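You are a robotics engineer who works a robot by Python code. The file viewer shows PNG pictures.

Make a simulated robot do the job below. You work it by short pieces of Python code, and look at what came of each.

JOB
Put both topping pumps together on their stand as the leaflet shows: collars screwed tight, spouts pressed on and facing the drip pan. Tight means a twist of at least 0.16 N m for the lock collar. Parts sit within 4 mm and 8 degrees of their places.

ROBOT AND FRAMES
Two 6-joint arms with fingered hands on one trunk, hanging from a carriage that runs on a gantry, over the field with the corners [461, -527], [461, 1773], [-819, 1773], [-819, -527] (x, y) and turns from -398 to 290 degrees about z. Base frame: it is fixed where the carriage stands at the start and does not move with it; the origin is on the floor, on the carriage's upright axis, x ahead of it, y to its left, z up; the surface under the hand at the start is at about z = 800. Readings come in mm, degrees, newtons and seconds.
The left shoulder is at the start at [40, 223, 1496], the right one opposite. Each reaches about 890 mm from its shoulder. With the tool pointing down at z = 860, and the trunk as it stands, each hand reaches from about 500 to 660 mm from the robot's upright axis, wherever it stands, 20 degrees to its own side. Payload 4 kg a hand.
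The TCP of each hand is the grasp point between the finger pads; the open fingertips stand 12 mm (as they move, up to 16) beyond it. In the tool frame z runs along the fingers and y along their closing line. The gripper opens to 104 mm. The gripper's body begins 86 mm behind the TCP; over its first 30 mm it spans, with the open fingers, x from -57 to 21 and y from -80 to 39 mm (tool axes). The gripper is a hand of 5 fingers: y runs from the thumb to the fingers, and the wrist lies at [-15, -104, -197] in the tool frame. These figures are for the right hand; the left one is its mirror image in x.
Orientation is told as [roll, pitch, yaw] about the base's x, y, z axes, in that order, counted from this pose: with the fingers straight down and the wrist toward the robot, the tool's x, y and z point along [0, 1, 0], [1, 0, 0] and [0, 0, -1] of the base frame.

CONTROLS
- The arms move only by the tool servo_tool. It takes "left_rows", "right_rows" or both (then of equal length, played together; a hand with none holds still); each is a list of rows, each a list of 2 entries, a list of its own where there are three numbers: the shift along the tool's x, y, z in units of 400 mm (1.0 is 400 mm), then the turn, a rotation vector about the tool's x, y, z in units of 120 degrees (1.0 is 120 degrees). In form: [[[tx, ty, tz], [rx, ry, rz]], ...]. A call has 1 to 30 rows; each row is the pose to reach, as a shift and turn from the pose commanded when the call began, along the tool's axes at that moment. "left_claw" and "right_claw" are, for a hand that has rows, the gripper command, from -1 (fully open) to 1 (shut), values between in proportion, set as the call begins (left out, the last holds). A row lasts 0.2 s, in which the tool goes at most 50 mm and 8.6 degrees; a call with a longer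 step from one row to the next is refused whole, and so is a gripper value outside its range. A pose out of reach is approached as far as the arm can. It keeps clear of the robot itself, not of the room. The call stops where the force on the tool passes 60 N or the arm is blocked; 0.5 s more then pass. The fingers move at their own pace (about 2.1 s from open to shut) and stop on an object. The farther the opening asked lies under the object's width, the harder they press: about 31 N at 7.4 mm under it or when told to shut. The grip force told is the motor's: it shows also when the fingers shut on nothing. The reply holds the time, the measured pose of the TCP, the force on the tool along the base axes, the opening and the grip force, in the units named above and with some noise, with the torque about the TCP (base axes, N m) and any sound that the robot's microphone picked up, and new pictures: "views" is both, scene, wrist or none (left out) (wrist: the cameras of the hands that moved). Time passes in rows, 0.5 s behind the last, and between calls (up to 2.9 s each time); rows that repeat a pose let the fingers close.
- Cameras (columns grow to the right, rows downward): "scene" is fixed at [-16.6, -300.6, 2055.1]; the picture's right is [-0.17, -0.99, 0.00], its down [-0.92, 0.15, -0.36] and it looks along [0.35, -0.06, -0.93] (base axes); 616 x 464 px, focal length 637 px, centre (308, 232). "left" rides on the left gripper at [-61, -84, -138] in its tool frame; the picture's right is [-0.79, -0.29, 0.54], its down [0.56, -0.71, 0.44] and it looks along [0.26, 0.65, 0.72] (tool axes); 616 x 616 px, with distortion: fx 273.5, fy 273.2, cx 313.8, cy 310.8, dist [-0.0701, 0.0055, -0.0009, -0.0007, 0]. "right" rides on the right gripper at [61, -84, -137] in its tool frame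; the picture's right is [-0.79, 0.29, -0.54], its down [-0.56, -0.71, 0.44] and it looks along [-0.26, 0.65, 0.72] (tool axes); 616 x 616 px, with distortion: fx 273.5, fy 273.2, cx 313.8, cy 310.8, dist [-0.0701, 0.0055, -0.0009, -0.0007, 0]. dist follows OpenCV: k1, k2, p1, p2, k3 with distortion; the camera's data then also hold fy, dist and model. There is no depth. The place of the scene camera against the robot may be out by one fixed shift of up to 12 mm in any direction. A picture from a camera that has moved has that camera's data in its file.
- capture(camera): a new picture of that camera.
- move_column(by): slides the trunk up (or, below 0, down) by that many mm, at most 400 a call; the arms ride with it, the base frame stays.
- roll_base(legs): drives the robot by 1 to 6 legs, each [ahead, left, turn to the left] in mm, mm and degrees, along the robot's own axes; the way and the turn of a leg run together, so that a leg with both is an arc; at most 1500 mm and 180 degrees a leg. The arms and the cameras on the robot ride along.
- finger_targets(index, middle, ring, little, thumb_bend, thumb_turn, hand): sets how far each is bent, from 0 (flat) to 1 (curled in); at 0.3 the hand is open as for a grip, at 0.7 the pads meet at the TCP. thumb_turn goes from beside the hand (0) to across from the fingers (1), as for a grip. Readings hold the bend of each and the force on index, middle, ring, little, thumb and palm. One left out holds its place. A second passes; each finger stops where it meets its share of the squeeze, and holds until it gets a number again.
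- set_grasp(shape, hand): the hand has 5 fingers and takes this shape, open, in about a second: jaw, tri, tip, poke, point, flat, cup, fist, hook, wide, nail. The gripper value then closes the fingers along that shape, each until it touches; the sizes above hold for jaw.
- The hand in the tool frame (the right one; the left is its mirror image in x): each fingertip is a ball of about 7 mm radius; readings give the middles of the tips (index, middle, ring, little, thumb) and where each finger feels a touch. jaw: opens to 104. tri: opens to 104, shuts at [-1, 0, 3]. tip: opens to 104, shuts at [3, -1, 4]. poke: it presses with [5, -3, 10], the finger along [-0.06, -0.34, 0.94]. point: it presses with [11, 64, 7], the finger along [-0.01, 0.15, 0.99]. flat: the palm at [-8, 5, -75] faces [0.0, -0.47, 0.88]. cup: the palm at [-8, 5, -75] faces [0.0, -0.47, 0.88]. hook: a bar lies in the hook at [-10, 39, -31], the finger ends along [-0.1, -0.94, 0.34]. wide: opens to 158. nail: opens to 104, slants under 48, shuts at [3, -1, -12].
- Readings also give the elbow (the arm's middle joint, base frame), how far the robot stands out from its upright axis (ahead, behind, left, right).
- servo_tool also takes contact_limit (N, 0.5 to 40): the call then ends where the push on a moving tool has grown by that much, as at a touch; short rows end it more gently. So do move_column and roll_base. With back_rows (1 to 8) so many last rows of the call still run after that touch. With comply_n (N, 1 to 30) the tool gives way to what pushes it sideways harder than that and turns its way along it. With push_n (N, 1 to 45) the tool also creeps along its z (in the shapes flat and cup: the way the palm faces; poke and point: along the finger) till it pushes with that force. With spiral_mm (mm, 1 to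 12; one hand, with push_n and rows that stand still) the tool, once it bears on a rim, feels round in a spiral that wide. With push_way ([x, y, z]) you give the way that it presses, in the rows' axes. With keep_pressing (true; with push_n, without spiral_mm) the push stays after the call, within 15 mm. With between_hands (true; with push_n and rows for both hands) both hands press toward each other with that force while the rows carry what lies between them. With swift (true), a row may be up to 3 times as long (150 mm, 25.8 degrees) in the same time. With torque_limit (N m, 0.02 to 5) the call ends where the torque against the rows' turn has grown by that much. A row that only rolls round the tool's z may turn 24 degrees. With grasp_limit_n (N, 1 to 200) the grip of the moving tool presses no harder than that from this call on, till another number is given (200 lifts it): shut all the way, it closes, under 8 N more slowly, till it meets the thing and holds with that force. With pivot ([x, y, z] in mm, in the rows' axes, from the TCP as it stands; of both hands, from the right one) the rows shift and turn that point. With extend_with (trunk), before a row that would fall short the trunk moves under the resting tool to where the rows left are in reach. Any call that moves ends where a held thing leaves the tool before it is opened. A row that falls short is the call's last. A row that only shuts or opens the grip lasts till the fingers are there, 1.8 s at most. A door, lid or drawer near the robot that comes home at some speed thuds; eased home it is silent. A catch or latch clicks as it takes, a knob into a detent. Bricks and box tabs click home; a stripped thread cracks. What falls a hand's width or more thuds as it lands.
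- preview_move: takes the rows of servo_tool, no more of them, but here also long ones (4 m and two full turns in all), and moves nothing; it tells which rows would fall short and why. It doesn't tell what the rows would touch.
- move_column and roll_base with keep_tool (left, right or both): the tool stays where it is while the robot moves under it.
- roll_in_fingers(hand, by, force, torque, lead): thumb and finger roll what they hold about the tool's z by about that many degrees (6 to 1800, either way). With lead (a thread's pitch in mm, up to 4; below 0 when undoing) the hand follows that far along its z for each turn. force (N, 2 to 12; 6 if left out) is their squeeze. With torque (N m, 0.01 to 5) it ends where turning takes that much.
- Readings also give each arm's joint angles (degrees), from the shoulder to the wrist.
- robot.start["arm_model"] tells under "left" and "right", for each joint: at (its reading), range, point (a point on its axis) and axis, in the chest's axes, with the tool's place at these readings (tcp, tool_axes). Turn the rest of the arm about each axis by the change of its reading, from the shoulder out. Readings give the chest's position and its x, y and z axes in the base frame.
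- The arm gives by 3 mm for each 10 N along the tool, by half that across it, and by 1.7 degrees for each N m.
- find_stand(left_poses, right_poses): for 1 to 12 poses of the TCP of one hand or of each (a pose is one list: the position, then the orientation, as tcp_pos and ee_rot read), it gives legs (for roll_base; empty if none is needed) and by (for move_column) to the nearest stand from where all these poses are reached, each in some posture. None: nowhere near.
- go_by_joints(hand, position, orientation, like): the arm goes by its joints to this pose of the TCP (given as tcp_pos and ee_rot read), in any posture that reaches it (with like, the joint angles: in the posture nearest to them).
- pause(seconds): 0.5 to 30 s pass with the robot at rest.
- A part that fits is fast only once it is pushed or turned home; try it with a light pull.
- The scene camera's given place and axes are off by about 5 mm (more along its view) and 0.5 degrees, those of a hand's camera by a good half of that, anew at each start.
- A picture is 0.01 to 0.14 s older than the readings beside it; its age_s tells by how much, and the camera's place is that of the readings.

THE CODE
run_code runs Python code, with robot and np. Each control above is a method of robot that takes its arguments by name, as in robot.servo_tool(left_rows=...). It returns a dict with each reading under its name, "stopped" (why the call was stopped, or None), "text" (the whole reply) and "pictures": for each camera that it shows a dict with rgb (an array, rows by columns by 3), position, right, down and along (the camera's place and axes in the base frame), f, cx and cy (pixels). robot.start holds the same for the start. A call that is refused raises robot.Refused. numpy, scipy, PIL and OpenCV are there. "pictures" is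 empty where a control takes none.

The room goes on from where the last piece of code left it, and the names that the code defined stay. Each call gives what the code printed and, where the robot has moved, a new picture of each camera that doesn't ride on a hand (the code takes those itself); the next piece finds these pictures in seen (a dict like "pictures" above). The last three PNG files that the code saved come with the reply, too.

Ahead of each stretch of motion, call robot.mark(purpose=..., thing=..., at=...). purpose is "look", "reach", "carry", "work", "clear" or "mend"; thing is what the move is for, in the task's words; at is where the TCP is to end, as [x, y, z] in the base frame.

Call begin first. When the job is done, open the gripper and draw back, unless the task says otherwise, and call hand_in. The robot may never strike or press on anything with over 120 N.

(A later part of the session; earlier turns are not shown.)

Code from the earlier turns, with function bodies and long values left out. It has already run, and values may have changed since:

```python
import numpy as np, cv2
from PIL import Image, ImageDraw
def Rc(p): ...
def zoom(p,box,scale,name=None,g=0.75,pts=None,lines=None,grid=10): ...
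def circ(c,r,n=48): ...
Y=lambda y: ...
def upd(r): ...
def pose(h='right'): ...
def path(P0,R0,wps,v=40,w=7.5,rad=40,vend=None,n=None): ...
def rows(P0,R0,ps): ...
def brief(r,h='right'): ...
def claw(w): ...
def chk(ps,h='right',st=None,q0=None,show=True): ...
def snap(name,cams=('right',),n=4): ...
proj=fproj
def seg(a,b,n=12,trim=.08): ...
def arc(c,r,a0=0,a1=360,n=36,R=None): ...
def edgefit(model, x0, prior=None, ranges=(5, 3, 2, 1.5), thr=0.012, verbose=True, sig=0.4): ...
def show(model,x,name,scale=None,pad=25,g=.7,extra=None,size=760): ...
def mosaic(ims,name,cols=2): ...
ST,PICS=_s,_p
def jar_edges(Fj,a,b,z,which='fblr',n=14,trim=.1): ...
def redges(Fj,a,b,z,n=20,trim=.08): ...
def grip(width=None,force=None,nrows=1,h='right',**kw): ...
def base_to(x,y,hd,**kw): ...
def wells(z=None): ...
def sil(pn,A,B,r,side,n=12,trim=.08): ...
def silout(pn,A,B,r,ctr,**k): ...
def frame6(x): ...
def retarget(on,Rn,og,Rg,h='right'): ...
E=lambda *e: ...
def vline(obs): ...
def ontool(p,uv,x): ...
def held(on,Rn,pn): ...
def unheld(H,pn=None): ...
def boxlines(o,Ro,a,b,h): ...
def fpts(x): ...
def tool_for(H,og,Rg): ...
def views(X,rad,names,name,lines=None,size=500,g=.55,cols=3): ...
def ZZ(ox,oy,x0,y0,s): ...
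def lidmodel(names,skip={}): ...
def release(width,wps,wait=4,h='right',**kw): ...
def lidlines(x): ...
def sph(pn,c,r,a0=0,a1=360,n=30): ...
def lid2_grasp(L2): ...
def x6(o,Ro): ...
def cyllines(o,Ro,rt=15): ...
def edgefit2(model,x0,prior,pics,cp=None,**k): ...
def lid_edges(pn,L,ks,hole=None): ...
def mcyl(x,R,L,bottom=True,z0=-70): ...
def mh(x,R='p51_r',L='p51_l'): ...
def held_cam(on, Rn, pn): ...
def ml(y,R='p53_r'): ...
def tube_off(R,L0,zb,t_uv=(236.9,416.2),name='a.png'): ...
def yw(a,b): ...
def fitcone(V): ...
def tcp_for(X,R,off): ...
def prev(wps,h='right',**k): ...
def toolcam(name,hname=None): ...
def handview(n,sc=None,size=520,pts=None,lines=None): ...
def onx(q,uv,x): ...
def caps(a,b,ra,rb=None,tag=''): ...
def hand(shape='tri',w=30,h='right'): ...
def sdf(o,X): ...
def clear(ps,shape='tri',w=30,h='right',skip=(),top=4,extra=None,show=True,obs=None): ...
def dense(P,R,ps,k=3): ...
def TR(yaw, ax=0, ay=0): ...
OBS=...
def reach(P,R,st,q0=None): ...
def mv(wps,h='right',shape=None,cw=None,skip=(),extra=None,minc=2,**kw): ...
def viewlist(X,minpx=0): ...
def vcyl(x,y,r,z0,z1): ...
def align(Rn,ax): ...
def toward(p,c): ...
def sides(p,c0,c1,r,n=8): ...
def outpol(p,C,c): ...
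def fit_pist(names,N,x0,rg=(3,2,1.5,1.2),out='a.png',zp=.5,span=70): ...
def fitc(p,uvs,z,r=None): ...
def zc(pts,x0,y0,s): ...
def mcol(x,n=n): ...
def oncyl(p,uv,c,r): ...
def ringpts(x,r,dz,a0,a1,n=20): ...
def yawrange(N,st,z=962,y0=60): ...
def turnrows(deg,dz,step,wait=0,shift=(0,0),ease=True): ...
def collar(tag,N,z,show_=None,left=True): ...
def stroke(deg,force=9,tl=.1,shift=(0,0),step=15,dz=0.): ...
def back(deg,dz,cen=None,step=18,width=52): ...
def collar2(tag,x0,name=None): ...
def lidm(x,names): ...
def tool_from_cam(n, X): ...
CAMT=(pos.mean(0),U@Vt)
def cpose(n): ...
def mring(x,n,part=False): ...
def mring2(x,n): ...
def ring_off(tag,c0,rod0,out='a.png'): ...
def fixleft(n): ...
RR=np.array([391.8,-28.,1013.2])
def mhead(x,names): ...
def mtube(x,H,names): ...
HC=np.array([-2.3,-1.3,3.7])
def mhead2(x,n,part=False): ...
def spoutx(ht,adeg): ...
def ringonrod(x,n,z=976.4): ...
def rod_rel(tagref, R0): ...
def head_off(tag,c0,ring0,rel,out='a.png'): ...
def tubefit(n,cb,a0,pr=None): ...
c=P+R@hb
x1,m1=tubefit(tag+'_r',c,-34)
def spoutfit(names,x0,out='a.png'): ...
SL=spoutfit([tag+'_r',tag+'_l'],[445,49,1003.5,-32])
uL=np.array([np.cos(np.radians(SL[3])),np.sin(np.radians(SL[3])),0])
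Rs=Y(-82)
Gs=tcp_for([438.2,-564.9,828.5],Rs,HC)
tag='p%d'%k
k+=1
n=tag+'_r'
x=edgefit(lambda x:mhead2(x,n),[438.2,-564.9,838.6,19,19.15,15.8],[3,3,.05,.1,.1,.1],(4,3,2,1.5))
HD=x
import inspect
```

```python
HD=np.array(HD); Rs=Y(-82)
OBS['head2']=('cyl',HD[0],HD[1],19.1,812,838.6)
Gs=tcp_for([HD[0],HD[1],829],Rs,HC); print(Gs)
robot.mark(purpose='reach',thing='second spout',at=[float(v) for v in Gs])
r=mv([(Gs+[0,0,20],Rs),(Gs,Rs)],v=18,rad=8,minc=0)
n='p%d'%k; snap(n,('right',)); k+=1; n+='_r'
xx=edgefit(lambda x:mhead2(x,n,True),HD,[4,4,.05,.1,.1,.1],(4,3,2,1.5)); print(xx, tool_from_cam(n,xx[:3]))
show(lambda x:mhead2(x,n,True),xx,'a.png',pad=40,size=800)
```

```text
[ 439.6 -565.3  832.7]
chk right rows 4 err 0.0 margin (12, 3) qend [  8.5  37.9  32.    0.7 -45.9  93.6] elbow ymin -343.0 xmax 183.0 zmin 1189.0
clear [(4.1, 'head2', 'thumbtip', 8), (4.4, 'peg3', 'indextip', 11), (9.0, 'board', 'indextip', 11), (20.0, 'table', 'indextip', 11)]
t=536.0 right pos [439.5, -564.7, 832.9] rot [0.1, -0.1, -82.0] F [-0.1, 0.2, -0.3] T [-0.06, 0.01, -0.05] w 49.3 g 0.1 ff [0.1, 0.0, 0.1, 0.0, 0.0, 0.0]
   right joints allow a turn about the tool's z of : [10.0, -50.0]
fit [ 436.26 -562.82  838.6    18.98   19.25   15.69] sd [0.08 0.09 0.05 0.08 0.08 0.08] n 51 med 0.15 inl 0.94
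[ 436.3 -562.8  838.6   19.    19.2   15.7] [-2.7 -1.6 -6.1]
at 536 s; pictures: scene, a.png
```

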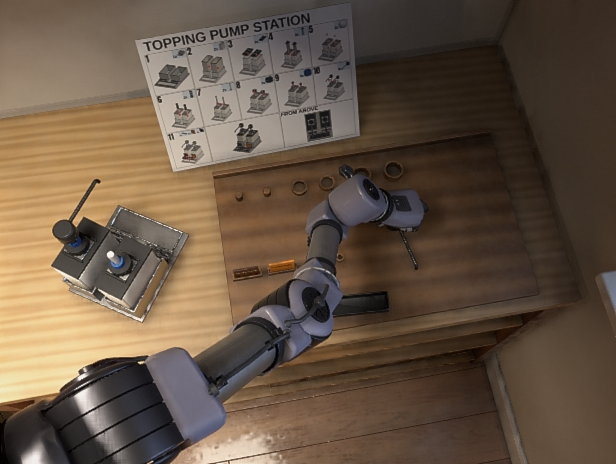

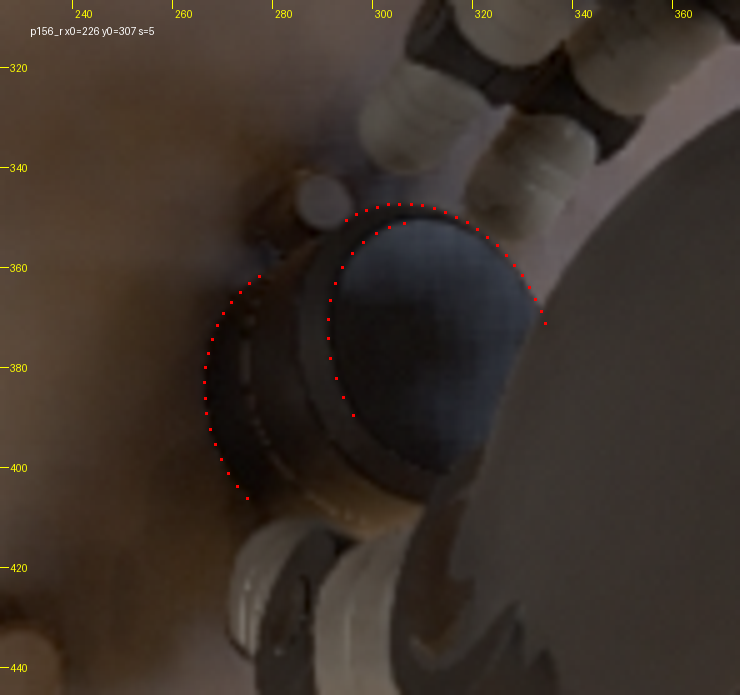

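```python
r=grip(force=25)
n='p%d'%k; snap(n,('right',)); k+=1; n+='_r'
xx2=edgefit(lambda x:mhead2(x,n,True),xx,[4,4,.05,.1,.1,.1],(4,3,2,1.5)); ht=tool_from_cam(n,xx2[:3]); print(xx2, ht)
hb=ht+[0,0,26]
tf,m=tubefit(n,np.r_[xx2[:2],812.6],190.3); print(tf)
show(lambda x:mhead2(xx2,n,True)+m(tf),xx2,'a.png',pad=20,size=900)
```

```text
t=537.5 right pos [439.5, -565.9, 834.4] rot [0.1, -0.3, -82.1] F [-0.4, -2.6, 0.6] T [-0.09, -0.01, 0.0] w 30.7 g 25.3 ff [11.7, 11.3, 0.0, 0.0, 21.0, 0.0]
   left_mean force : [-0.03, 0.06, 0.04]
   right_mean force : [-0.15, -0.45, 0.1]
   right_touch : [[6.9, 16.6, 3.9], [-9.1, 18.4, 4.5], None, None, [-1.3, -17.8, 2.5]]
   right joints allow a turn about the tool's z of : [10.0, -50.0]
fit [ 436.56 -563.62  838.6    18.96   19.22   15.69] sd [0.12 0.14 0.05 0.09 0.09 0.09] n 24 med 0.47 inl 0.62
[ 436.6 -563.6  838.6   19.    19.2   15.7] [-2.8 -3.5 -4.6]
fit [188.84   0.  ] sd [0.1  0.05] n 8 med 0.31 inl 0.88
[188.8   0. ]
at 537 s; pictures: scene, a.png
```

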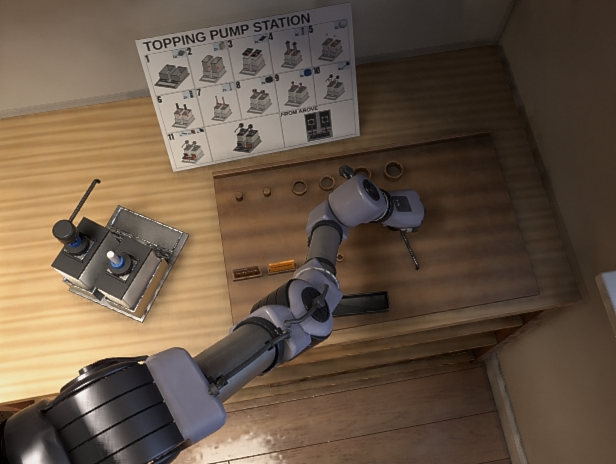

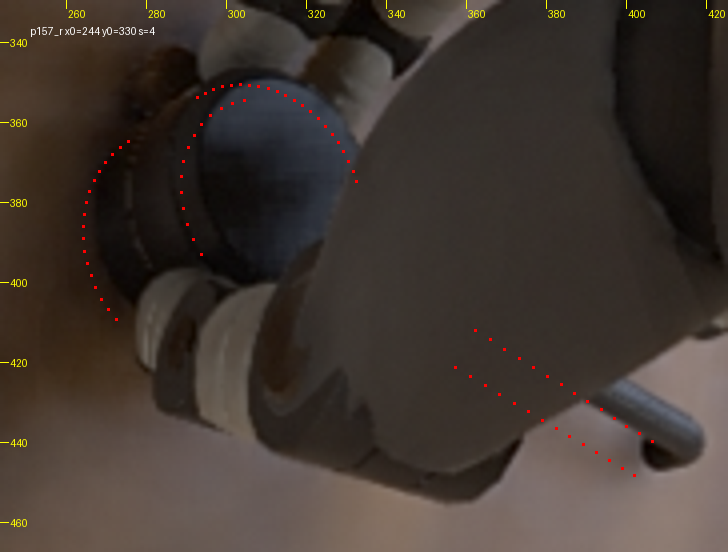

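```python
p=PICS[n]
def from_tool(n,t):
    p=PICS[n]; return p['position']+Rc(p).T@(CAMT[1]@(np.array(t)-CAMT[0]))
X0=from_tool(n,[-3,-.5,-6.1]); print(X0, tool_from_cam(n,X0))
xx2=edgefit(lambda x:mhead2(x,n,True),np.r_[X0,19,19.2,15.7],[3,3,.05,.1,.1,.1],(3,2,1.5)); ht=tool_from_cam(n,xx2[:3]); print(xx2, ht)
hb=ht+[0,0,26]
def mt(x):
    cb=xx2[:3]-[0,0,26]; u=np.array([np.cos(np.radians(x[0])),np.sin(np.radians(x[0])),0])
    return [(n,s,0) for s in sides(PICS[n],cb+u*84+[0,0,13.7],cb+u*102+[0,0,12.7],3.5,10)]
tf=edgefit(mt,[187],[6],(6,4,3,2)); print(tf)
show(lambda x:mhead2(xx2,n,True)+mt(tf),xx2,'a.png',pad=20,size=900)
```

```text
[ 436.8 -566.6  840.1] [-3.  -0.5 -6.1]
fit [ 436.92 -566.51  840.11   18.95   19.32   15.55] sd [0.09 0.1  0.05 0.08 0.08 0.08] n 50 med 0.29 inl 0.82
[ 436.9 -566.5  840.1   19.    19.3   15.5] [-2.9 -0.6 -6.1]
fit [186.58] sd [0.08] n 11 med 0.28 inl 0.91
[186.6]
at 537 s; pictures: a.png
```

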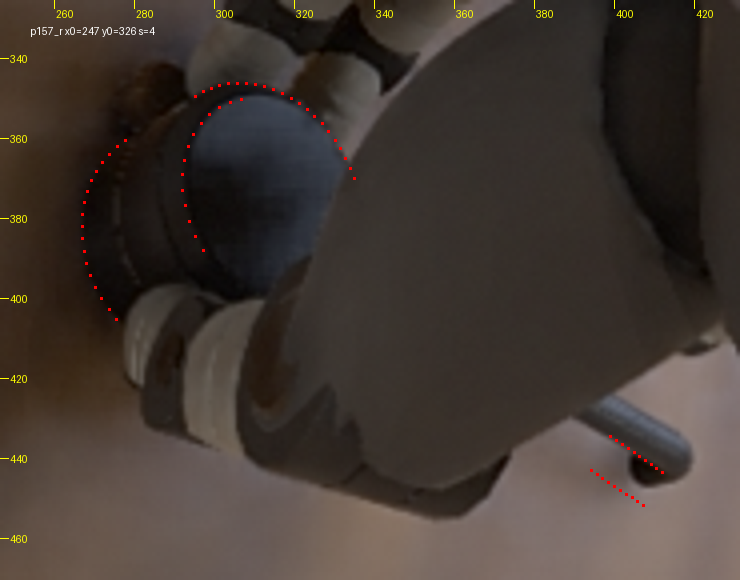

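```python
tf=edgefit(mt,[182.5],[6],(4,3,2)); print(tf)
n0='p156_r'
def mt0(x):
    cb=xx[:3]-[0,0,26]; u=np.array([np.cos(np.radians(x[0])),np.sin(np.radians(x[0])),0])
    return [(n0,s,0) for s in sides(PICS[n0],cb+u*84+[0,0,13.7],cb+u*102+[0,0,12.7],3.5,10)]
tf0=edgefit(mt0,[187],[6],(4,3,2)); print(tf0)
show(lambda x:mhead2(xx2,n,True)+mt(tf)+mhead2(xx,n0,True)+mt0(tf0),xx2,'a.png',pad=20,size=700)
print(pose())
```

```text
fit [183.94] sd [0.12] n 5 med 0.31 inl 0.80
[183.9]
fit [186.89] sd [0.07] n 10 med 0.23 inl 1.00
[186.9]
(array([ 439.5, -565.9,  834.4]), array([[ 1. ,  0.1,  0. ],
       [ 0.1, -1. , -0. ],
       [ 0. ,  0. , -1. ]]))
at 537 s; pictures: a.png
```

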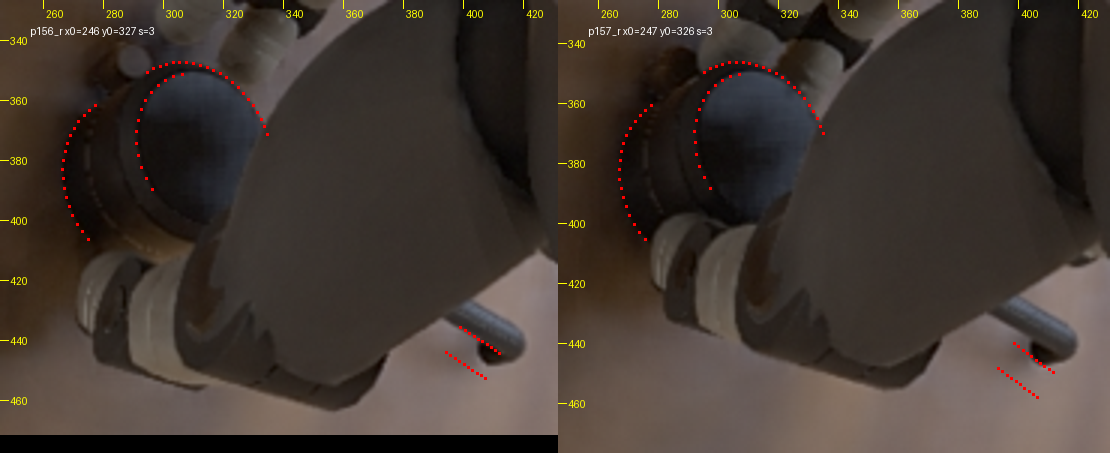

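```python
tf=edgefit(mt,[190.8],[6],(3,2)); tf0=edgefit(mt0,[190.5],[6],(3,2)); print(tf,tf0)
P0,R0=pose()
ta=tf[0]+82.1; print('tube in tool',ta)
ex=spoutx(ht,ta)
OBS.pop('head2',None); OBS.pop('tube2',None)
yawT=-33+360-ta; print(yawT)
RT=Y(yawT)
H=tcp_for([RR[0],RR[1],RR[2]+7],RT,hb); print(H)
wps=[(P0+[0,0,55],Rs),(np.array([440,-470,950.]),Y(-50)),(np.array([410,-300,985.]),Y(0)),(np.array([385,-140,1050.]),Y(42)),(H+[0,0,8],RT),(H,RT)]
try:
    ps=mv(wps,extra=ex,dry=True,skip=('board','peg3'),rad=40); print(len(ps))
except Exception as e: print(e)
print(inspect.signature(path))
```

```text
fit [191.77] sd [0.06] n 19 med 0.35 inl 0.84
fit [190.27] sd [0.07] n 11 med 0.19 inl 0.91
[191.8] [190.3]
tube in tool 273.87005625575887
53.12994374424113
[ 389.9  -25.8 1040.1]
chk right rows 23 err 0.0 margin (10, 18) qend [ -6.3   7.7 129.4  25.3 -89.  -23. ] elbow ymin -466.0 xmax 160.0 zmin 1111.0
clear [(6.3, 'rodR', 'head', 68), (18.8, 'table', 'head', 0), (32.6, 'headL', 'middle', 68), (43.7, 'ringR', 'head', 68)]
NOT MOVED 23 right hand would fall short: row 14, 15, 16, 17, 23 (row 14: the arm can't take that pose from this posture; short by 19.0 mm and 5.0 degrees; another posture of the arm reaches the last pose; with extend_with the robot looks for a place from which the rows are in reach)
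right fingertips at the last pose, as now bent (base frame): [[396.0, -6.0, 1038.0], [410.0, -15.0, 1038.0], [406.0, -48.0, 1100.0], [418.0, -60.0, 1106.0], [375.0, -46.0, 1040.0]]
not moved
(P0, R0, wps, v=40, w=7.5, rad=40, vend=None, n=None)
at 537 s; pictures: scene
```

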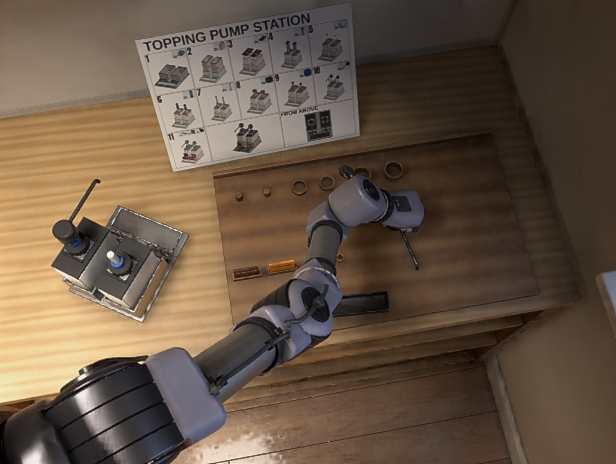

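```python
def tryp(wps,**kw):
    P0,R0=pose(); ps=path(P0,R0,wps,**kw); t=robot.preview_move(right_rows=rows(P0,R0,ps)[:30]); print(len(ps),t['text'][:260].split('\n')[0]); return ps
for w in ([(P0+[0,0,55],Rs),(np.array([470,-450,950.]),Y(-45)),(np.array([480,-280,985.]),Y(10)),(np.array([430,-130,1050.]),Y(48)),(H+[0,0,8],RT),(H,RT)],
          [(P0+[0,0,55],Rs),(np.array([450,-450,930.]),Y(-45)),(np.array([450,-280,960.]),Y(15)),(np.array([420,-130,1048.]),Y(53)),(H+[0,0,6],RT),(H,RT)],
          [(P0+[0,0,55],Rs),(np.array([450,-450,930.]),Y(-45)),(np.array([470,-280,960.]),Y(15)),(np.array([440,-130,1048.]),Y(53)),(H+[0,0,6],Y(60)),(H,Y(60))]):
    ps=tryp(w); chk(ps,'right'); clear(dense(P0,R0,ps),'tri',31,extra=ex,skip=('board','peg3','table'))
```

```text
24 every row is in reach
chk right rows 24 err 0.0 margin (14, 22) qend [ -6.3   7.7 129.4  25.3 -89.  -23. ] elbow ymin -423.0 xmax 160.0 zmin 1111.0
clear [(6.3, 'rodR', 'head', 71), (32.5, 'headL', 'middle', 71), (43.7, 'ringR', 'head', 71), (50.3, 'tubeL', 'middle', 71)]
24 every row is in reach
chk right rows 24 err 0.0 margin (14, 22) qend [ -6.3   7.7 129.4  25.3 -89.  -23. ] elbow ymin -423.0 xmax 160.0 zmin 1111.0
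clear [(6.3, 'rodR', 'head', 71), (32.5, 'headL', 'middle', 71), (43.7, 'ringR', 'head', 71), (50.3, 'tubeL', 'middle', 71)]
25 every row is in reach
chk right rows 25 err 0.0 margin (15, 23) qend [ -5.4  11.  128.6  31.7 -89.9 -26.7] elbow ymin -417.0 xmax 160.0 zmin 1114.0
clear [(6.3, 'rodR', 'head', 74), (31.3, 'headL', 'middle', 74), (43.7, 'ringR', 'head', 74), (50.4, 'tubeL', 'middle', 74)]
at 537 s; pictures: scene
```

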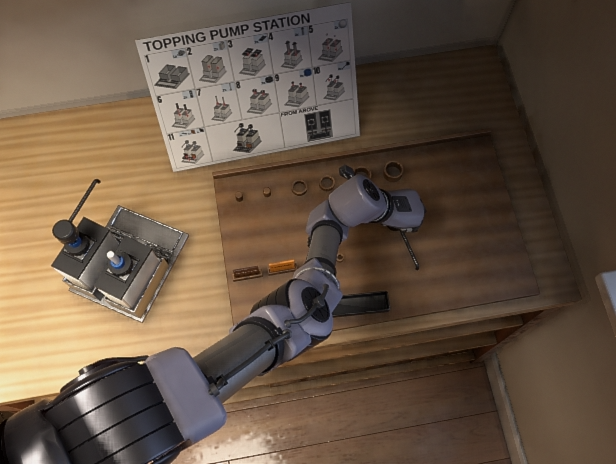

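```python
H=tcp_for([RR[0],RR[1],RR[2]+8],RT,hb)
wps=[(P0+[0,0,70],Rs),(np.array([450,-450,935.]),Y(-45)),(np.array([450,-280,962.]),Y(15)),(np.array([420,-130,1050.]),Y(53)),(H+[0,0,6],RT),(H,RT)]
ps=path(P0,R0,wps,rad=30); print([ (p[0]-P0).round(1) for p in ps[:5]])
robot.mark(purpose='carry',thing='second spout',at=[float(v) for v in H])
r=mv(wps,extra=ex,skip=('board','peg3','table'),rad=30)
tag='p%d'%k; snap(tag,('right','left','scene')); k+=1; fixleft(tag+'_l')
n=tag+'_r'
c0=from_tool(n,hb); print('head bottom',c0)
views(c0,45,[tag+'_r',tag+'_l'],'b.png',size=700)
```

```text
[array([ 0. ,  0. , 17.4]), array([ 0.1,  1.2, 54.1]), array([ 1.3, 14.5, 73.6]), array([ 3.4, 37. , 79.8]), array([ 5.4, 59.7, 85.8])]
chk right rows 25 err 0.0 margin (14, 23) qend [ -6.3   7.7 129.5  25.3 -89.2 -22.9] elbow ymin -426.0 xmax 160.0 zmin 1111.0
clear [(7.2, 'rodR', 'head', 74), (33.1, 'headL', 'middle', 74), (44.7, 'ringR', 'head', 74), (50.9, 'tubeL', 'middle', 74)]
t=543.0 right pos [389.0, -27.8, 1042.7] rot [0.2, 0.0, 53.7] F [-0.5, -0.3, -0.1] T [0.01, -0.02, -0.02] w 27.1 g 17.5 ff [8.8, 8.7, 0.1, 0.0, 16.7, 0.0]
   right_touch : [[6.0, 16.8, 4.0], [-9.6, 16.2, 2.9], None, None, [-1.0, -19.5, 3.3]]
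   right joints allow a turn about the tool's z of : [30.0, -60.0]
head bottom [ 391.5  -30.1 1022.8]
at 543 s; pictures: scene, b.png
```

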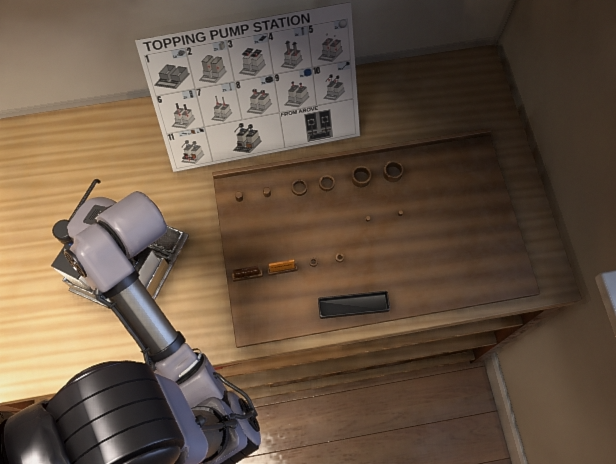

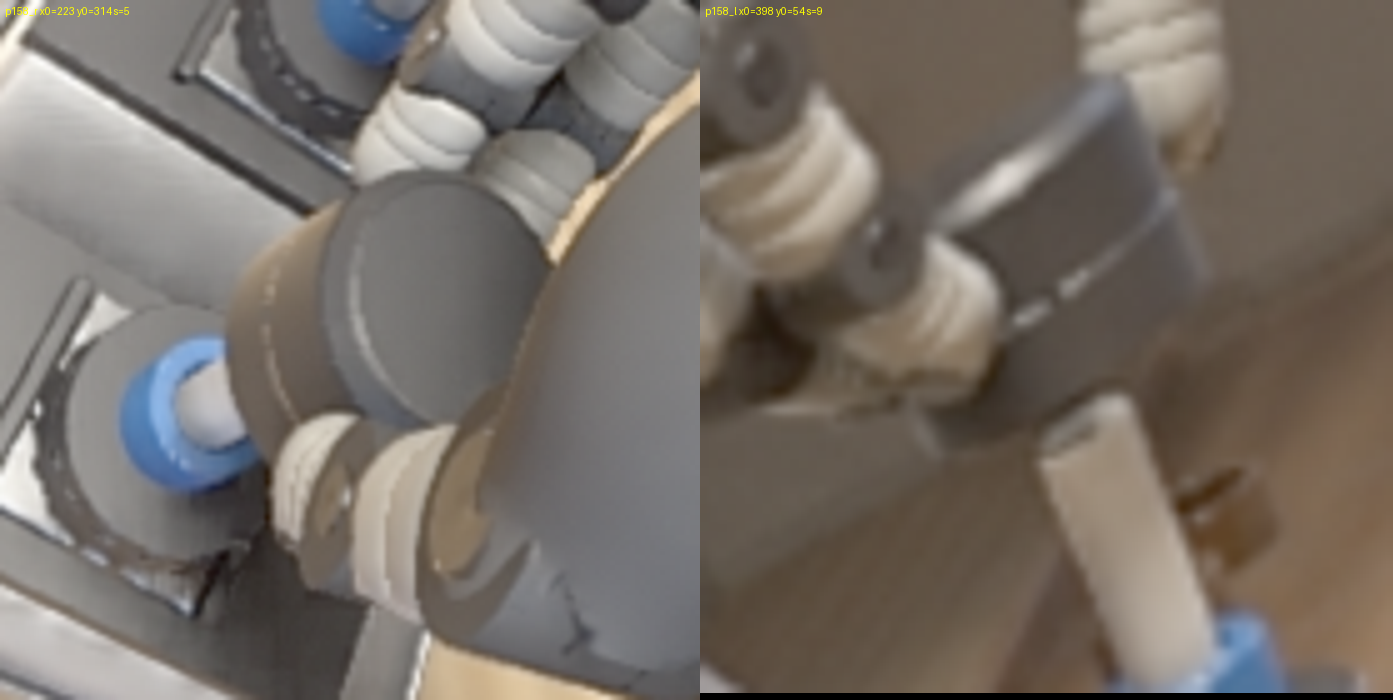

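```python
xr_=rod_rel('p146',RR); print(xr_)
ring0=xr_[:2]; rel=xr_[2:4]-xr_[:2]; print(ring0,rel)
xh=edgefit(lambda x:mhead2(np.r_[x,19,19.15,15.8],n,True),c0+[0,0,26],[3,3,.05],(4,3,2,1.5)); ht2=tool_from_cam(n,xh); print(ht2)
c0=xh-[0,0,26]
d=head_off(tag,c0,ring0,rel)
tf,m=tubefit(n,c0,-33); print(tf)
show(m,tf,'b.png',pad=40,size=600)
```

```text
fit [390.77 -26.76 390.81 -25.97 390.57 -26.62] sd [0.08 0.07 0.12 0.09 0.26 0.17] n 132 med 0.25 inl 0.80
[390.8 -26.8 390.8 -26.  390.6 -26.6]
[390.8 -26.8] [0.  0.8]
fit [ 391.68  -30.97 1048.8 ] sd [0.07 0.07 0.05] n 51 med 0.25 inl 0.86
[-3.4 -1.2 -6.1]
fit [392.06 -27.2 ] sd [0.08 0.08] n 41 med 0.15 inl 0.98
fit [ 391.68  -30.96 1048.8 ] sd [0.07 0.07 0.05] n 51 med 0.25 inl 0.86
fit [ 1.22 -1.25] sd [0.18 0.19] n 22 med 0.50 inl 0.68
fit [0.13 0.23] sd [0.26 0.23] n 20 med 0.26 inl 1.00
right cam [-0.4 -4.5] left cam 0.65 along [1.  0.3] -> head-rod [ 1.5 -4. ] bottom z 1021.5493053846429
fit [-32.4  -0. ] sd [0.08 0.05] n 9 med 0.03 inl 1.00
[-32.4  -0. ]
at 543 s; pictures: c.png, a.png, b.png
```

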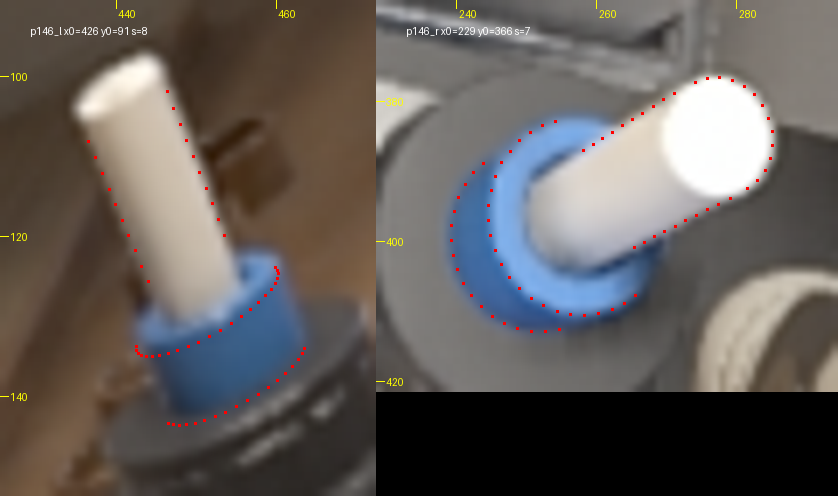

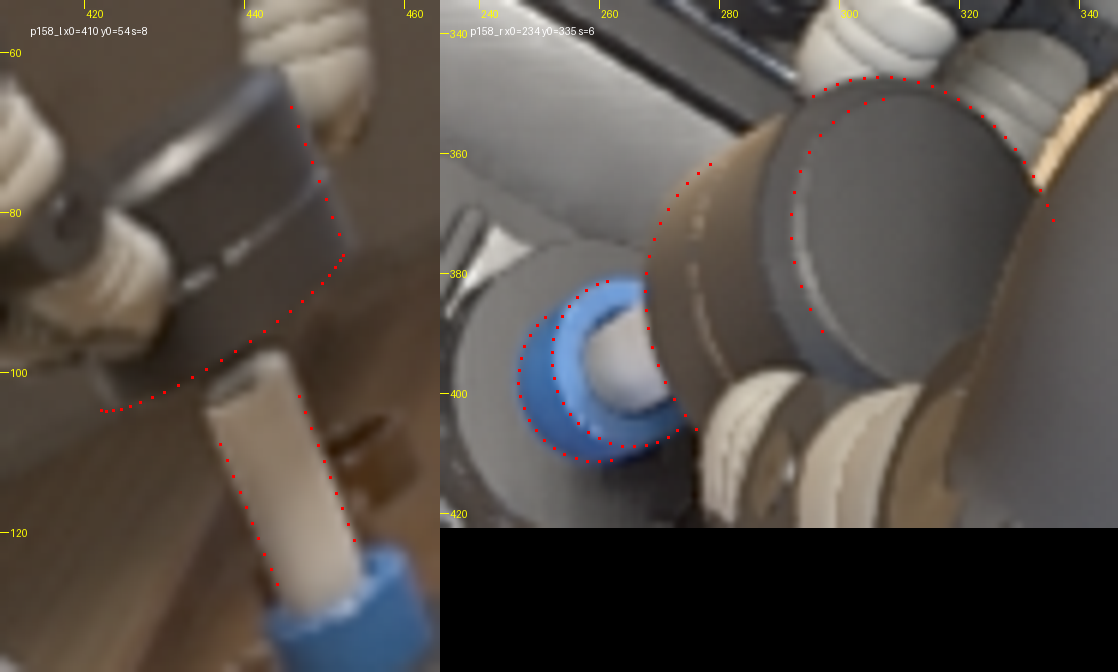

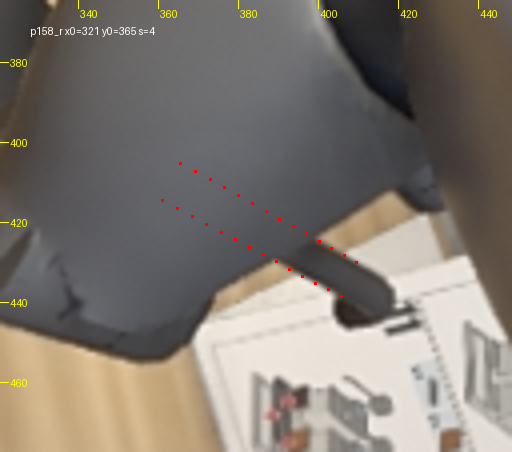

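```python
hb=ht2+[0,0,26]
def shift(d,rot=None,n=2,**kw):
    P0,R0=pose(); t=R0.T@np.array(d,float)
    rws=[[list(t*(i+1)/n/400),[0,0,0]] for i in range(n)]
    r=upd(robot.servo_tool(right_rows=rws,**kw)); brief(r); return r
r=shift([-1.5,3.8,-3.5])
tag='p%d'%k; snap(tag,('right','left')); k+=1; fixleft(tag+'_l'); n=tag+'_r'
c0=from_tool(n,hb); print(c0)
d=head_off(tag,c0,ring0,rel)
```

```text
t=543.7 right pos [387.7, -24.3, 1040.5] rot [0.4, 0.0, 53.6] F [0.0, 0.5, -0.1] T [-0.01, 0.0, -0.03] w 27.5 g 17.5 ff [9.0, 8.7, 0.0, 0.0, 16.7, 0.0]
   right_touch : [[6.0, 15.3, 3.9], [-9.1, 16.4, 2.5], None, None, [-0.4, -19.1, 3.3]]
   right joints allow a turn about the tool's z of : [30.0, -60.0]
[ 390.5  -26.9 1020.4]
fit [391.65 -25.77] sd [0.08 0.08] n 39 med 0.23 inl 0.92
fit [ 390.45  -27.12 1046.43] sd [0.07 0.07 0.05] n 51 med 0.24 inl 0.90
fit [ 0.54 -0.31] sd [0.16 0.15] n 24 med 0.24 inl 0.75
fit [-0.04  0.27] sd [0.24 0.22] n 20 med 0.25 inl 1.00
right cam [-1.2 -2.1] left cam 0.24 along [1.  0.3] -> head-rod [ 0.4 -1.7] bottom z 1020.1301663047382
at 544 s; pictures: scene, a.png
```

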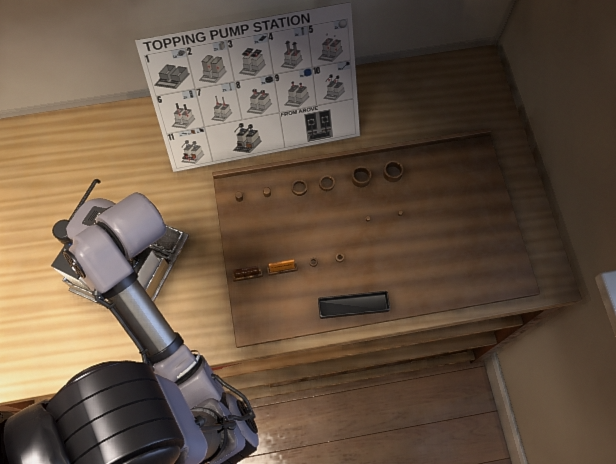

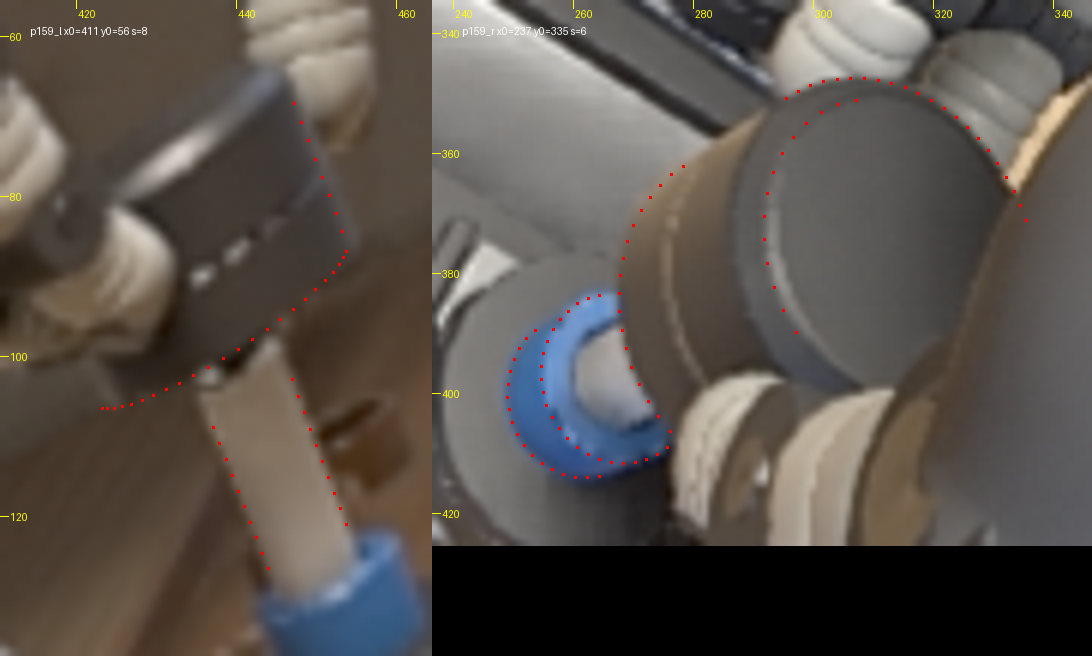

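```python
P0,R0=pose()
pts=[[-.2,1.5,-2],[-.2,1.5,-5],[-.2,1.5,-7.5],[-.2,1.5,-10],[-.2,1.5,-12],[-.2,1.5,-14]]
robot.mark(purpose='carry',thing='second spout',at=[float(v) for v in P0+[-.2,1.5,-11]])
r=upd(robot.servo_tool(right_rows=[[list(R0.T@np.array(p)/400),[0,0,0]] for p in pts],contact_limit=5)); brief(r); print(r['stopped'])
tag='p%d'%k; snap(tag,('right','left')); k+=1; fixleft(tag+'_l'); n=tag+'_r'
c0=from_tool(n,hb); print(c0)
d=head_off(tag,c0,ring0,rel)
tf,m=tubefit(n,c0,-33); print(tf)
```

```text
t=545.5 right pos [388.6, -22.1, 1028.4] rot [0.2, 0.0, 53.8] F [-0.1, -0.1, 0.4] T [-0.08, 0.02, 0.02] w 26.7 g 25.0 ff [11.6, 11.8, 0.1, 0.0, 22.8, 0.0]
   STOPPED: stopped in row 6 (right hand): the force on the tool changed by as much as was asked; the commanded pose now lies on the row's line, as far along as the tool got
   right_touch : [[5.8, 16.1, 4.3], [-9.2, 17.2, 3.2], None, None, [-1.2, -18.7, 3.4]]
   right joints allow a turn about the tool's z of : [30.0, -60.0]
   stopped in row 6 (right hand) : the force on the tool changed by as much as was asked; the commanded pose now lies on the row's line, as far along as the tool got
stopped in row 6 (right hand): the force on the tool changed by as much as was asked; the commanded pose now lies on the row's line, as far along as the tool got
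[ 391.2  -25.6 1010.6]
fit [392.86 -27.11] sd [0.09 0.1 ] n 36 med 0.31 inl 0.83
fit [ 391.5   -25.77 1036.55] sd [0.07 0.07 0.05] n 48 med 0.17 inl 0.90
fit [-0.92 -2.22] sd [0.15 0.14] n 27 med 0.13 inl 0.81
fit [-0.35  0.46] sd [0.29 0.23] n 18 med 0.25 inl 1.00
right cam [-1.4  0.6] left cam 0.23 along [1.  0.3] -> head-rod [-0.3  0.9] bottom z 1008.3257374399661
fit [-31.16   0.  ] sd [0.08 0.05] n 9 med 0.15 inl 0.89
[-31.2   0. ]
at 546 s; pictures: scene, a.png
```

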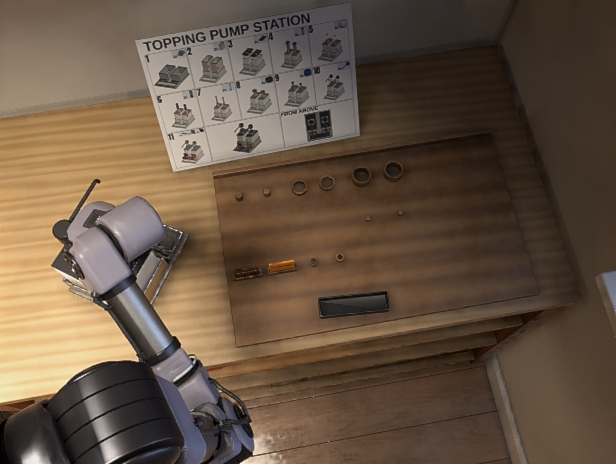

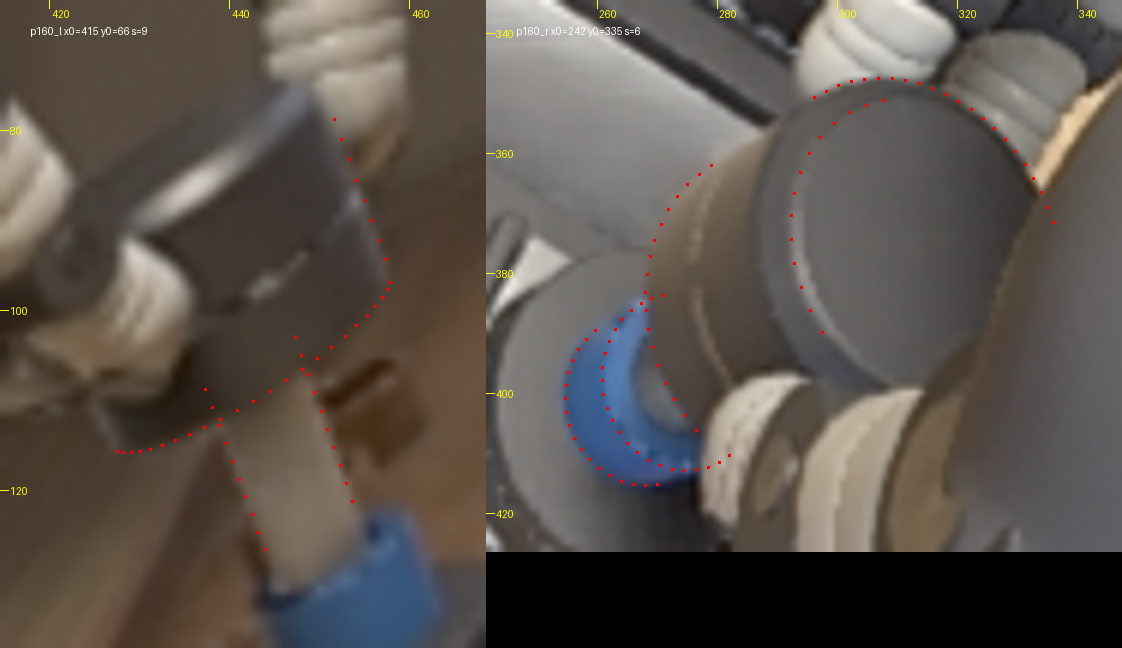

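```python
P0,R0=pose()
robot.mark(purpose='work',thing='second spout',at=[float(v) for v in P0+[0,0,-7]])
rws=[[[0,0,dz/400],[0,0,1.2/120]] for dz in (1,3,5,7,9,11,13)]
r=upd(robot.servo_tool(right_rows=rws,right_claw=1.0,grasp_limit_n=31,contact_limit=18,pivot=[float(v) for v in hb])); brief(r); print(r['text'][-700:])
tag='p%d'%k; snap(tag,('right','left')); k+=1; fixleft(tag+'_l'); n=tag+'_r'
c0=from_tool(n,hb); print(c0)
d=head_off(tag,c0,ring0,rel)
tf,m=tubefit(n,c0,-33); print(tf)
```

```text
t=547.3 right pos [389.5, -22.7, 1022.7] rot [0.3, -0.2, 52.3] F [-1.5, -0.5, 11.5] T [-0.04, -0.04, -0.01] w 25.7 g 30.1 ff [14.6, 15.4, 0.1, 0.0, 29.4, 0.1]
   right_touch : [[6.3, 15.7, 4.5], [-9.7, 16.6, 3.4], None, None, [-0.6, -18.6, 3.4]]
   right joints allow a turn about the tool's z of : [30.0, -60.0]
   heard : snap
, 1.0, 0.57, 1.0]
right_finger forces: [14.6, 15.4, 0.1, 0.0, 29.4, 0.1]
right_fingertips: [[7.1, 19.2, 4.0], [-10.5, 21.3, 2.6], [-27.9, -5.5, -65.7], [-43.3, -7.6, -71.0], [-0.3, -22.8, 3.3]]
right_touch: [[6.3, 15.7, 4.5], [-9.7, 16.6, 3.4], -, -, [-0.6, -18.6, 3.4]]
right_joint angles: [-7.6, 6.3, 0.0, 127.3, 23.9, -85.9, -24.1]
right_elbow: [44.8, -177.0, 1111.1]
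right joints allow a turn about the tool's z of: [30.0, -60.0]
trunk travel left (down, up): [-706.0, 94.0]
robot x, y, heading: [-67.4, 59.7, 19.7]
stands out: [601.0, 94.0, 293.0, 347.0]
chest position: [-67.2, 59.8, 1452.9]
chest axes: [[0.9403, 0.3404, 0.0005], [-0.3404, 0.9403, -0.0004], [-0.0006, 0.0002, 1.0]]
heard: snap
[ 391.   -24.7 1001.6]
fit [391.45 -26.38] sd [0.1  0.09] n 34 med 0.28 inl 0.76
fit [ 391.79  -24.64 1027.56] sd [0.07 0.07 0.05] n 48 med 0.23 inl 0.85
fit [-0.71  0.51] sd [0.17 0.15] n 26 med 0.32 inl 0.77
fit [0.69 0.52] sd [0.41 0.26] n 15 med 0.30 inl 0.87
right cam [0.3 1. ] left cam -0.52 along [1.  0.3] -> head-rod [-0.6  0.7] bottom z 1002.0710361165932
fit [-31.87   0.  ] sd [0.09 0.05] n 8 med 0.20 inl 1.00
[-31.9   0. ]
at 547 s; pictures: scene, a.png
```

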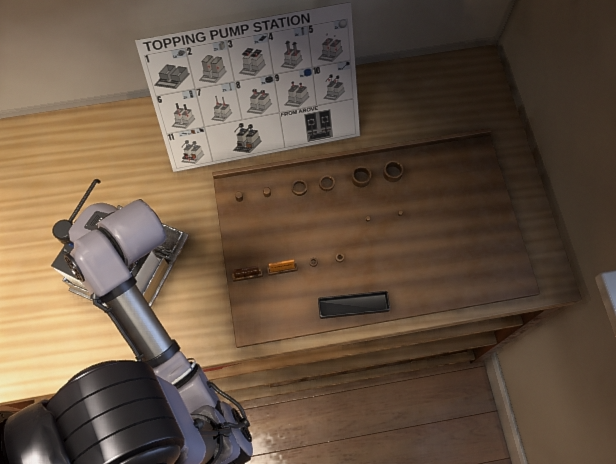

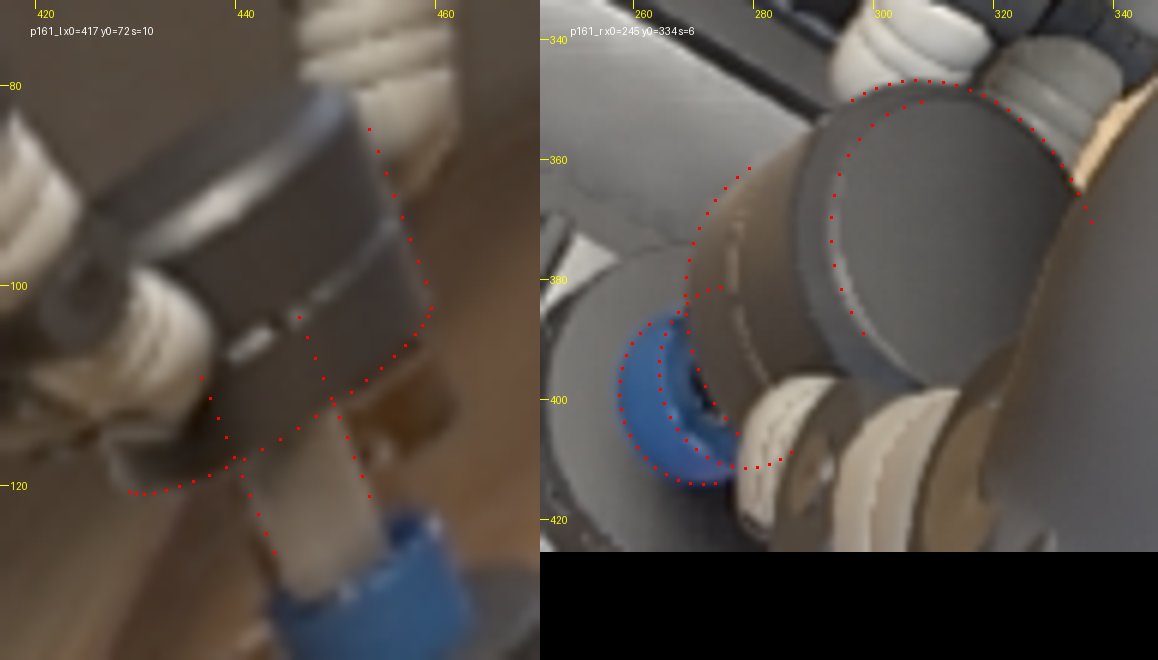

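```python
P0,R0=pose()
robot.mark(purpose='clear',thing='second spout',at=[float(v) for v in P0+[0,0,48]])
ps=[(P0+[0,0,3.5],R0)]*4+path(P0+[0,0,3.5],R0,[(P0+[0,0,50],R0)],v=25)
t=robot.preview_move(right_rows=rows(P0,R0,ps)); print(t['text'][:200])
if 'every row is in reach' in t['text']:
    r=upd(robot.servo_tool(right_rows=rows(P0,R0,ps),right_claw=claw(54))); brief(r)
    tag='p%d'%k; snap(tag,('right','left','scene')); k+=1; fixleft(tag+'_l'); n=tag+'_r'
    xs=spoutfit([n,tag+'_l'],[391.5,-26.5,1004,-32]); print(xs)
```

```text
every row is in reach
right fingertips at the last pose, as now bent (base frame): [[393.0, -2.0, 1063.0], [408.0, -11.0, 1063.0], [406.0, -42.0, 1132.0], [417.0, -54.0, 1136.0], [373.0, -40.0, 1063.0
t=549.4 right pos [387.0, -21.3, 1067.4] rot [0.5, 0.0, 52.3] F [0.4, -0.3, -0.4] T [0.0, 0.04, 0.01] w 53.9 g 0.1 ff [0.0, 0.0, 0.0, 0.0, 0.1, 0.0]
   right joints allow a turn about the tool's z of : [20.0, -60.0]
fit [396.31 -27.98 999.25 -36.79] sd [0.11 0.11 0.11 0.27] n 77 med 0.33 inl 0.78
[396.3 -28.  999.3 -36.8]
at 549 s; pictures: scene, a.png
```

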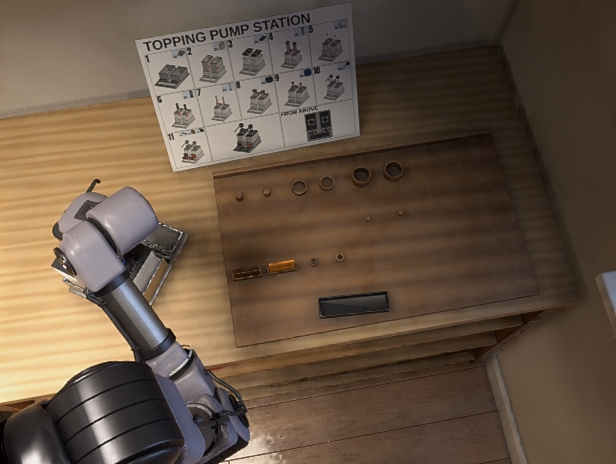

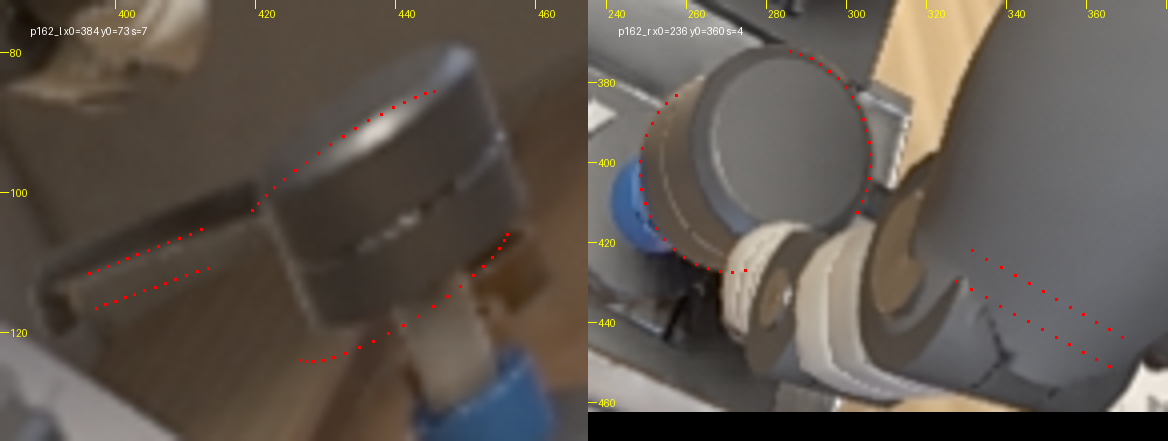

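```python
def spl(x):
    c=np.array(x[:3]); u=np.array([np.cos(np.radians(x[3])),np.sin(np.radians(x[3])),0])
    return [circ(c,19.15) if False else arc(c,19.15,0,360,30),arc(c+[0,0,23.5],19,0,360,30),seg(c+u*20+[0,0,17],c+u*110+[0,0,12.3],15)]
L=spl([391.5,-26.5,1004,-32])+spl([446,46.4,1004,-32.3])
im=zoom(PICS[tag+'_l'],(330,40,490,160),7,g=.6,lines=L,grid=0); im.save('a.png')
print(viewlist([700,-160,860])[:12])
```

```text
[(0.88, 'p74_r'), (0.88, 'p75_r'), (0.98, 'p73_r'), (1.06, 'p69_r'), (1.09, 'p66_r'), (1.27, 'p87_r'), (1.28, 'p86_r'), (1.31, 'p12_l'), (1.32, 'p62_r'), (1.33, 'p61_r'), (1.35, 'p85_r'), (1.39, 'p60_r')]
at 549 s; pictures: a.png
```

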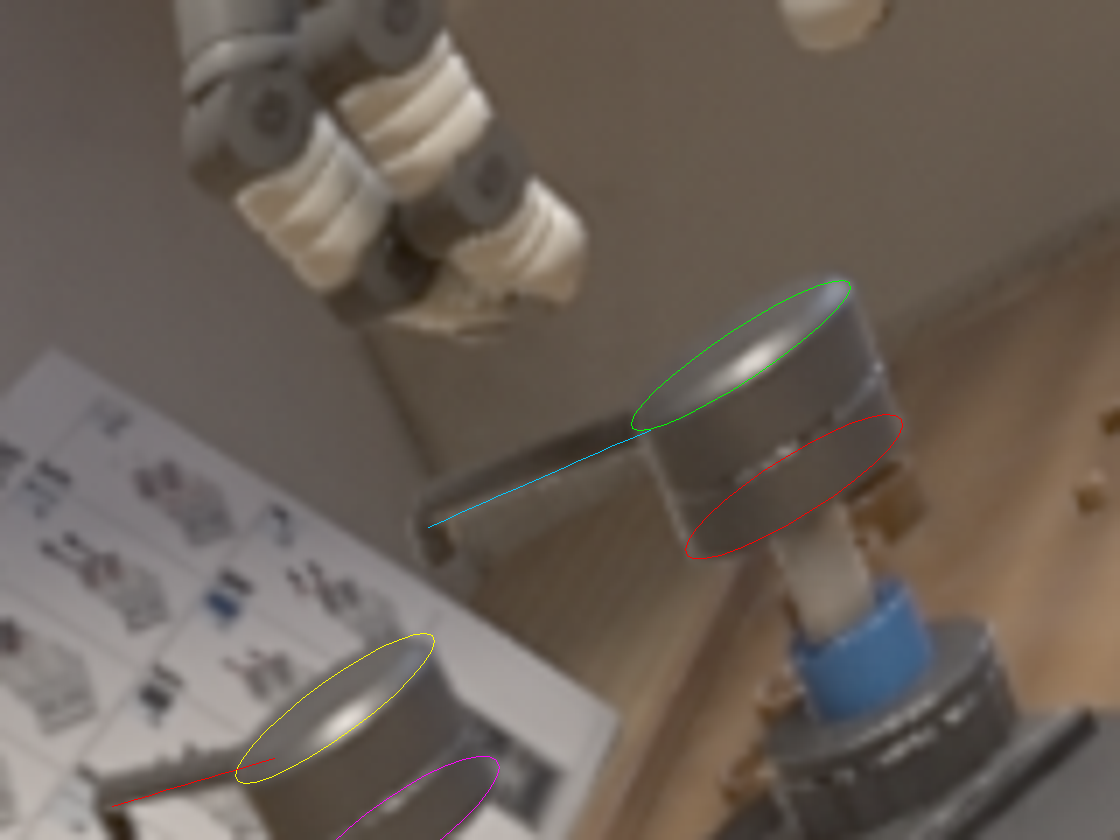

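```python
OBS['headR']=('cyl',391.5,-26.5,19.2,1003,1030)
uS_=np.array([np.cos(np.radians(-32)),np.sin(np.radians(-32)),0]); cR=np.array([391.5,-26.5,1004.])
OBS['tubeR']=('cap',cR+uS_*18+[0,0,18],cR+uS_*110+[0,0,14],4); OBS['tipR']=('cap',cR+uS_*110+[0,0,14],cR+uS_*110+[0,0,5],4)
# rectify leaflet from several pictures
import cv2
from PIL import Image
def rectify(n,O,ex,ey,w,h,s=4,g=.7):
    p=PICS[n]; gx,gy=np.meshgrid(np.arange(int(w*s))/s,np.arange(int(h*s))/s)
    X=np.array(O,float)+gx[...,None]*np.array(ex,float)+gy[...,None]*np.array(ey,float)
    uv=proj(p,X.reshape(-1,3)).reshape(gx.shape+(2,)).astype(np.float32)
    im=cv2.remap(p['f32'].astype(np.float32),uv[...,0],uv[...,1],cv2.INTER_CUBIC)
    im=np.clip(im/ (255 if im.max()>2 else 1),0,1)**g
    return Image.fromarray((im*255).astype(np.uint8))
dn=np.array([650-808,0,802-1058.]); dn/=np.linalg.norm(dn)
O=np.array([808,-110,1058.])+dn*190
ims=[]
for n_ in ['p74_r','p73_r','p69_r','p66_r']:
    im=rectify(n_,O,[0,-1,0],dn,422,115,s=3.2); ImageDraw.Draw(im).text((5,5),n_,fill=(255,0,0)); ims.append(im)
mosaic(ims,'a.png',1)
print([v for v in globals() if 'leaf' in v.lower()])
```

```text
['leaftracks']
at 549 s; pictures: a.png
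```

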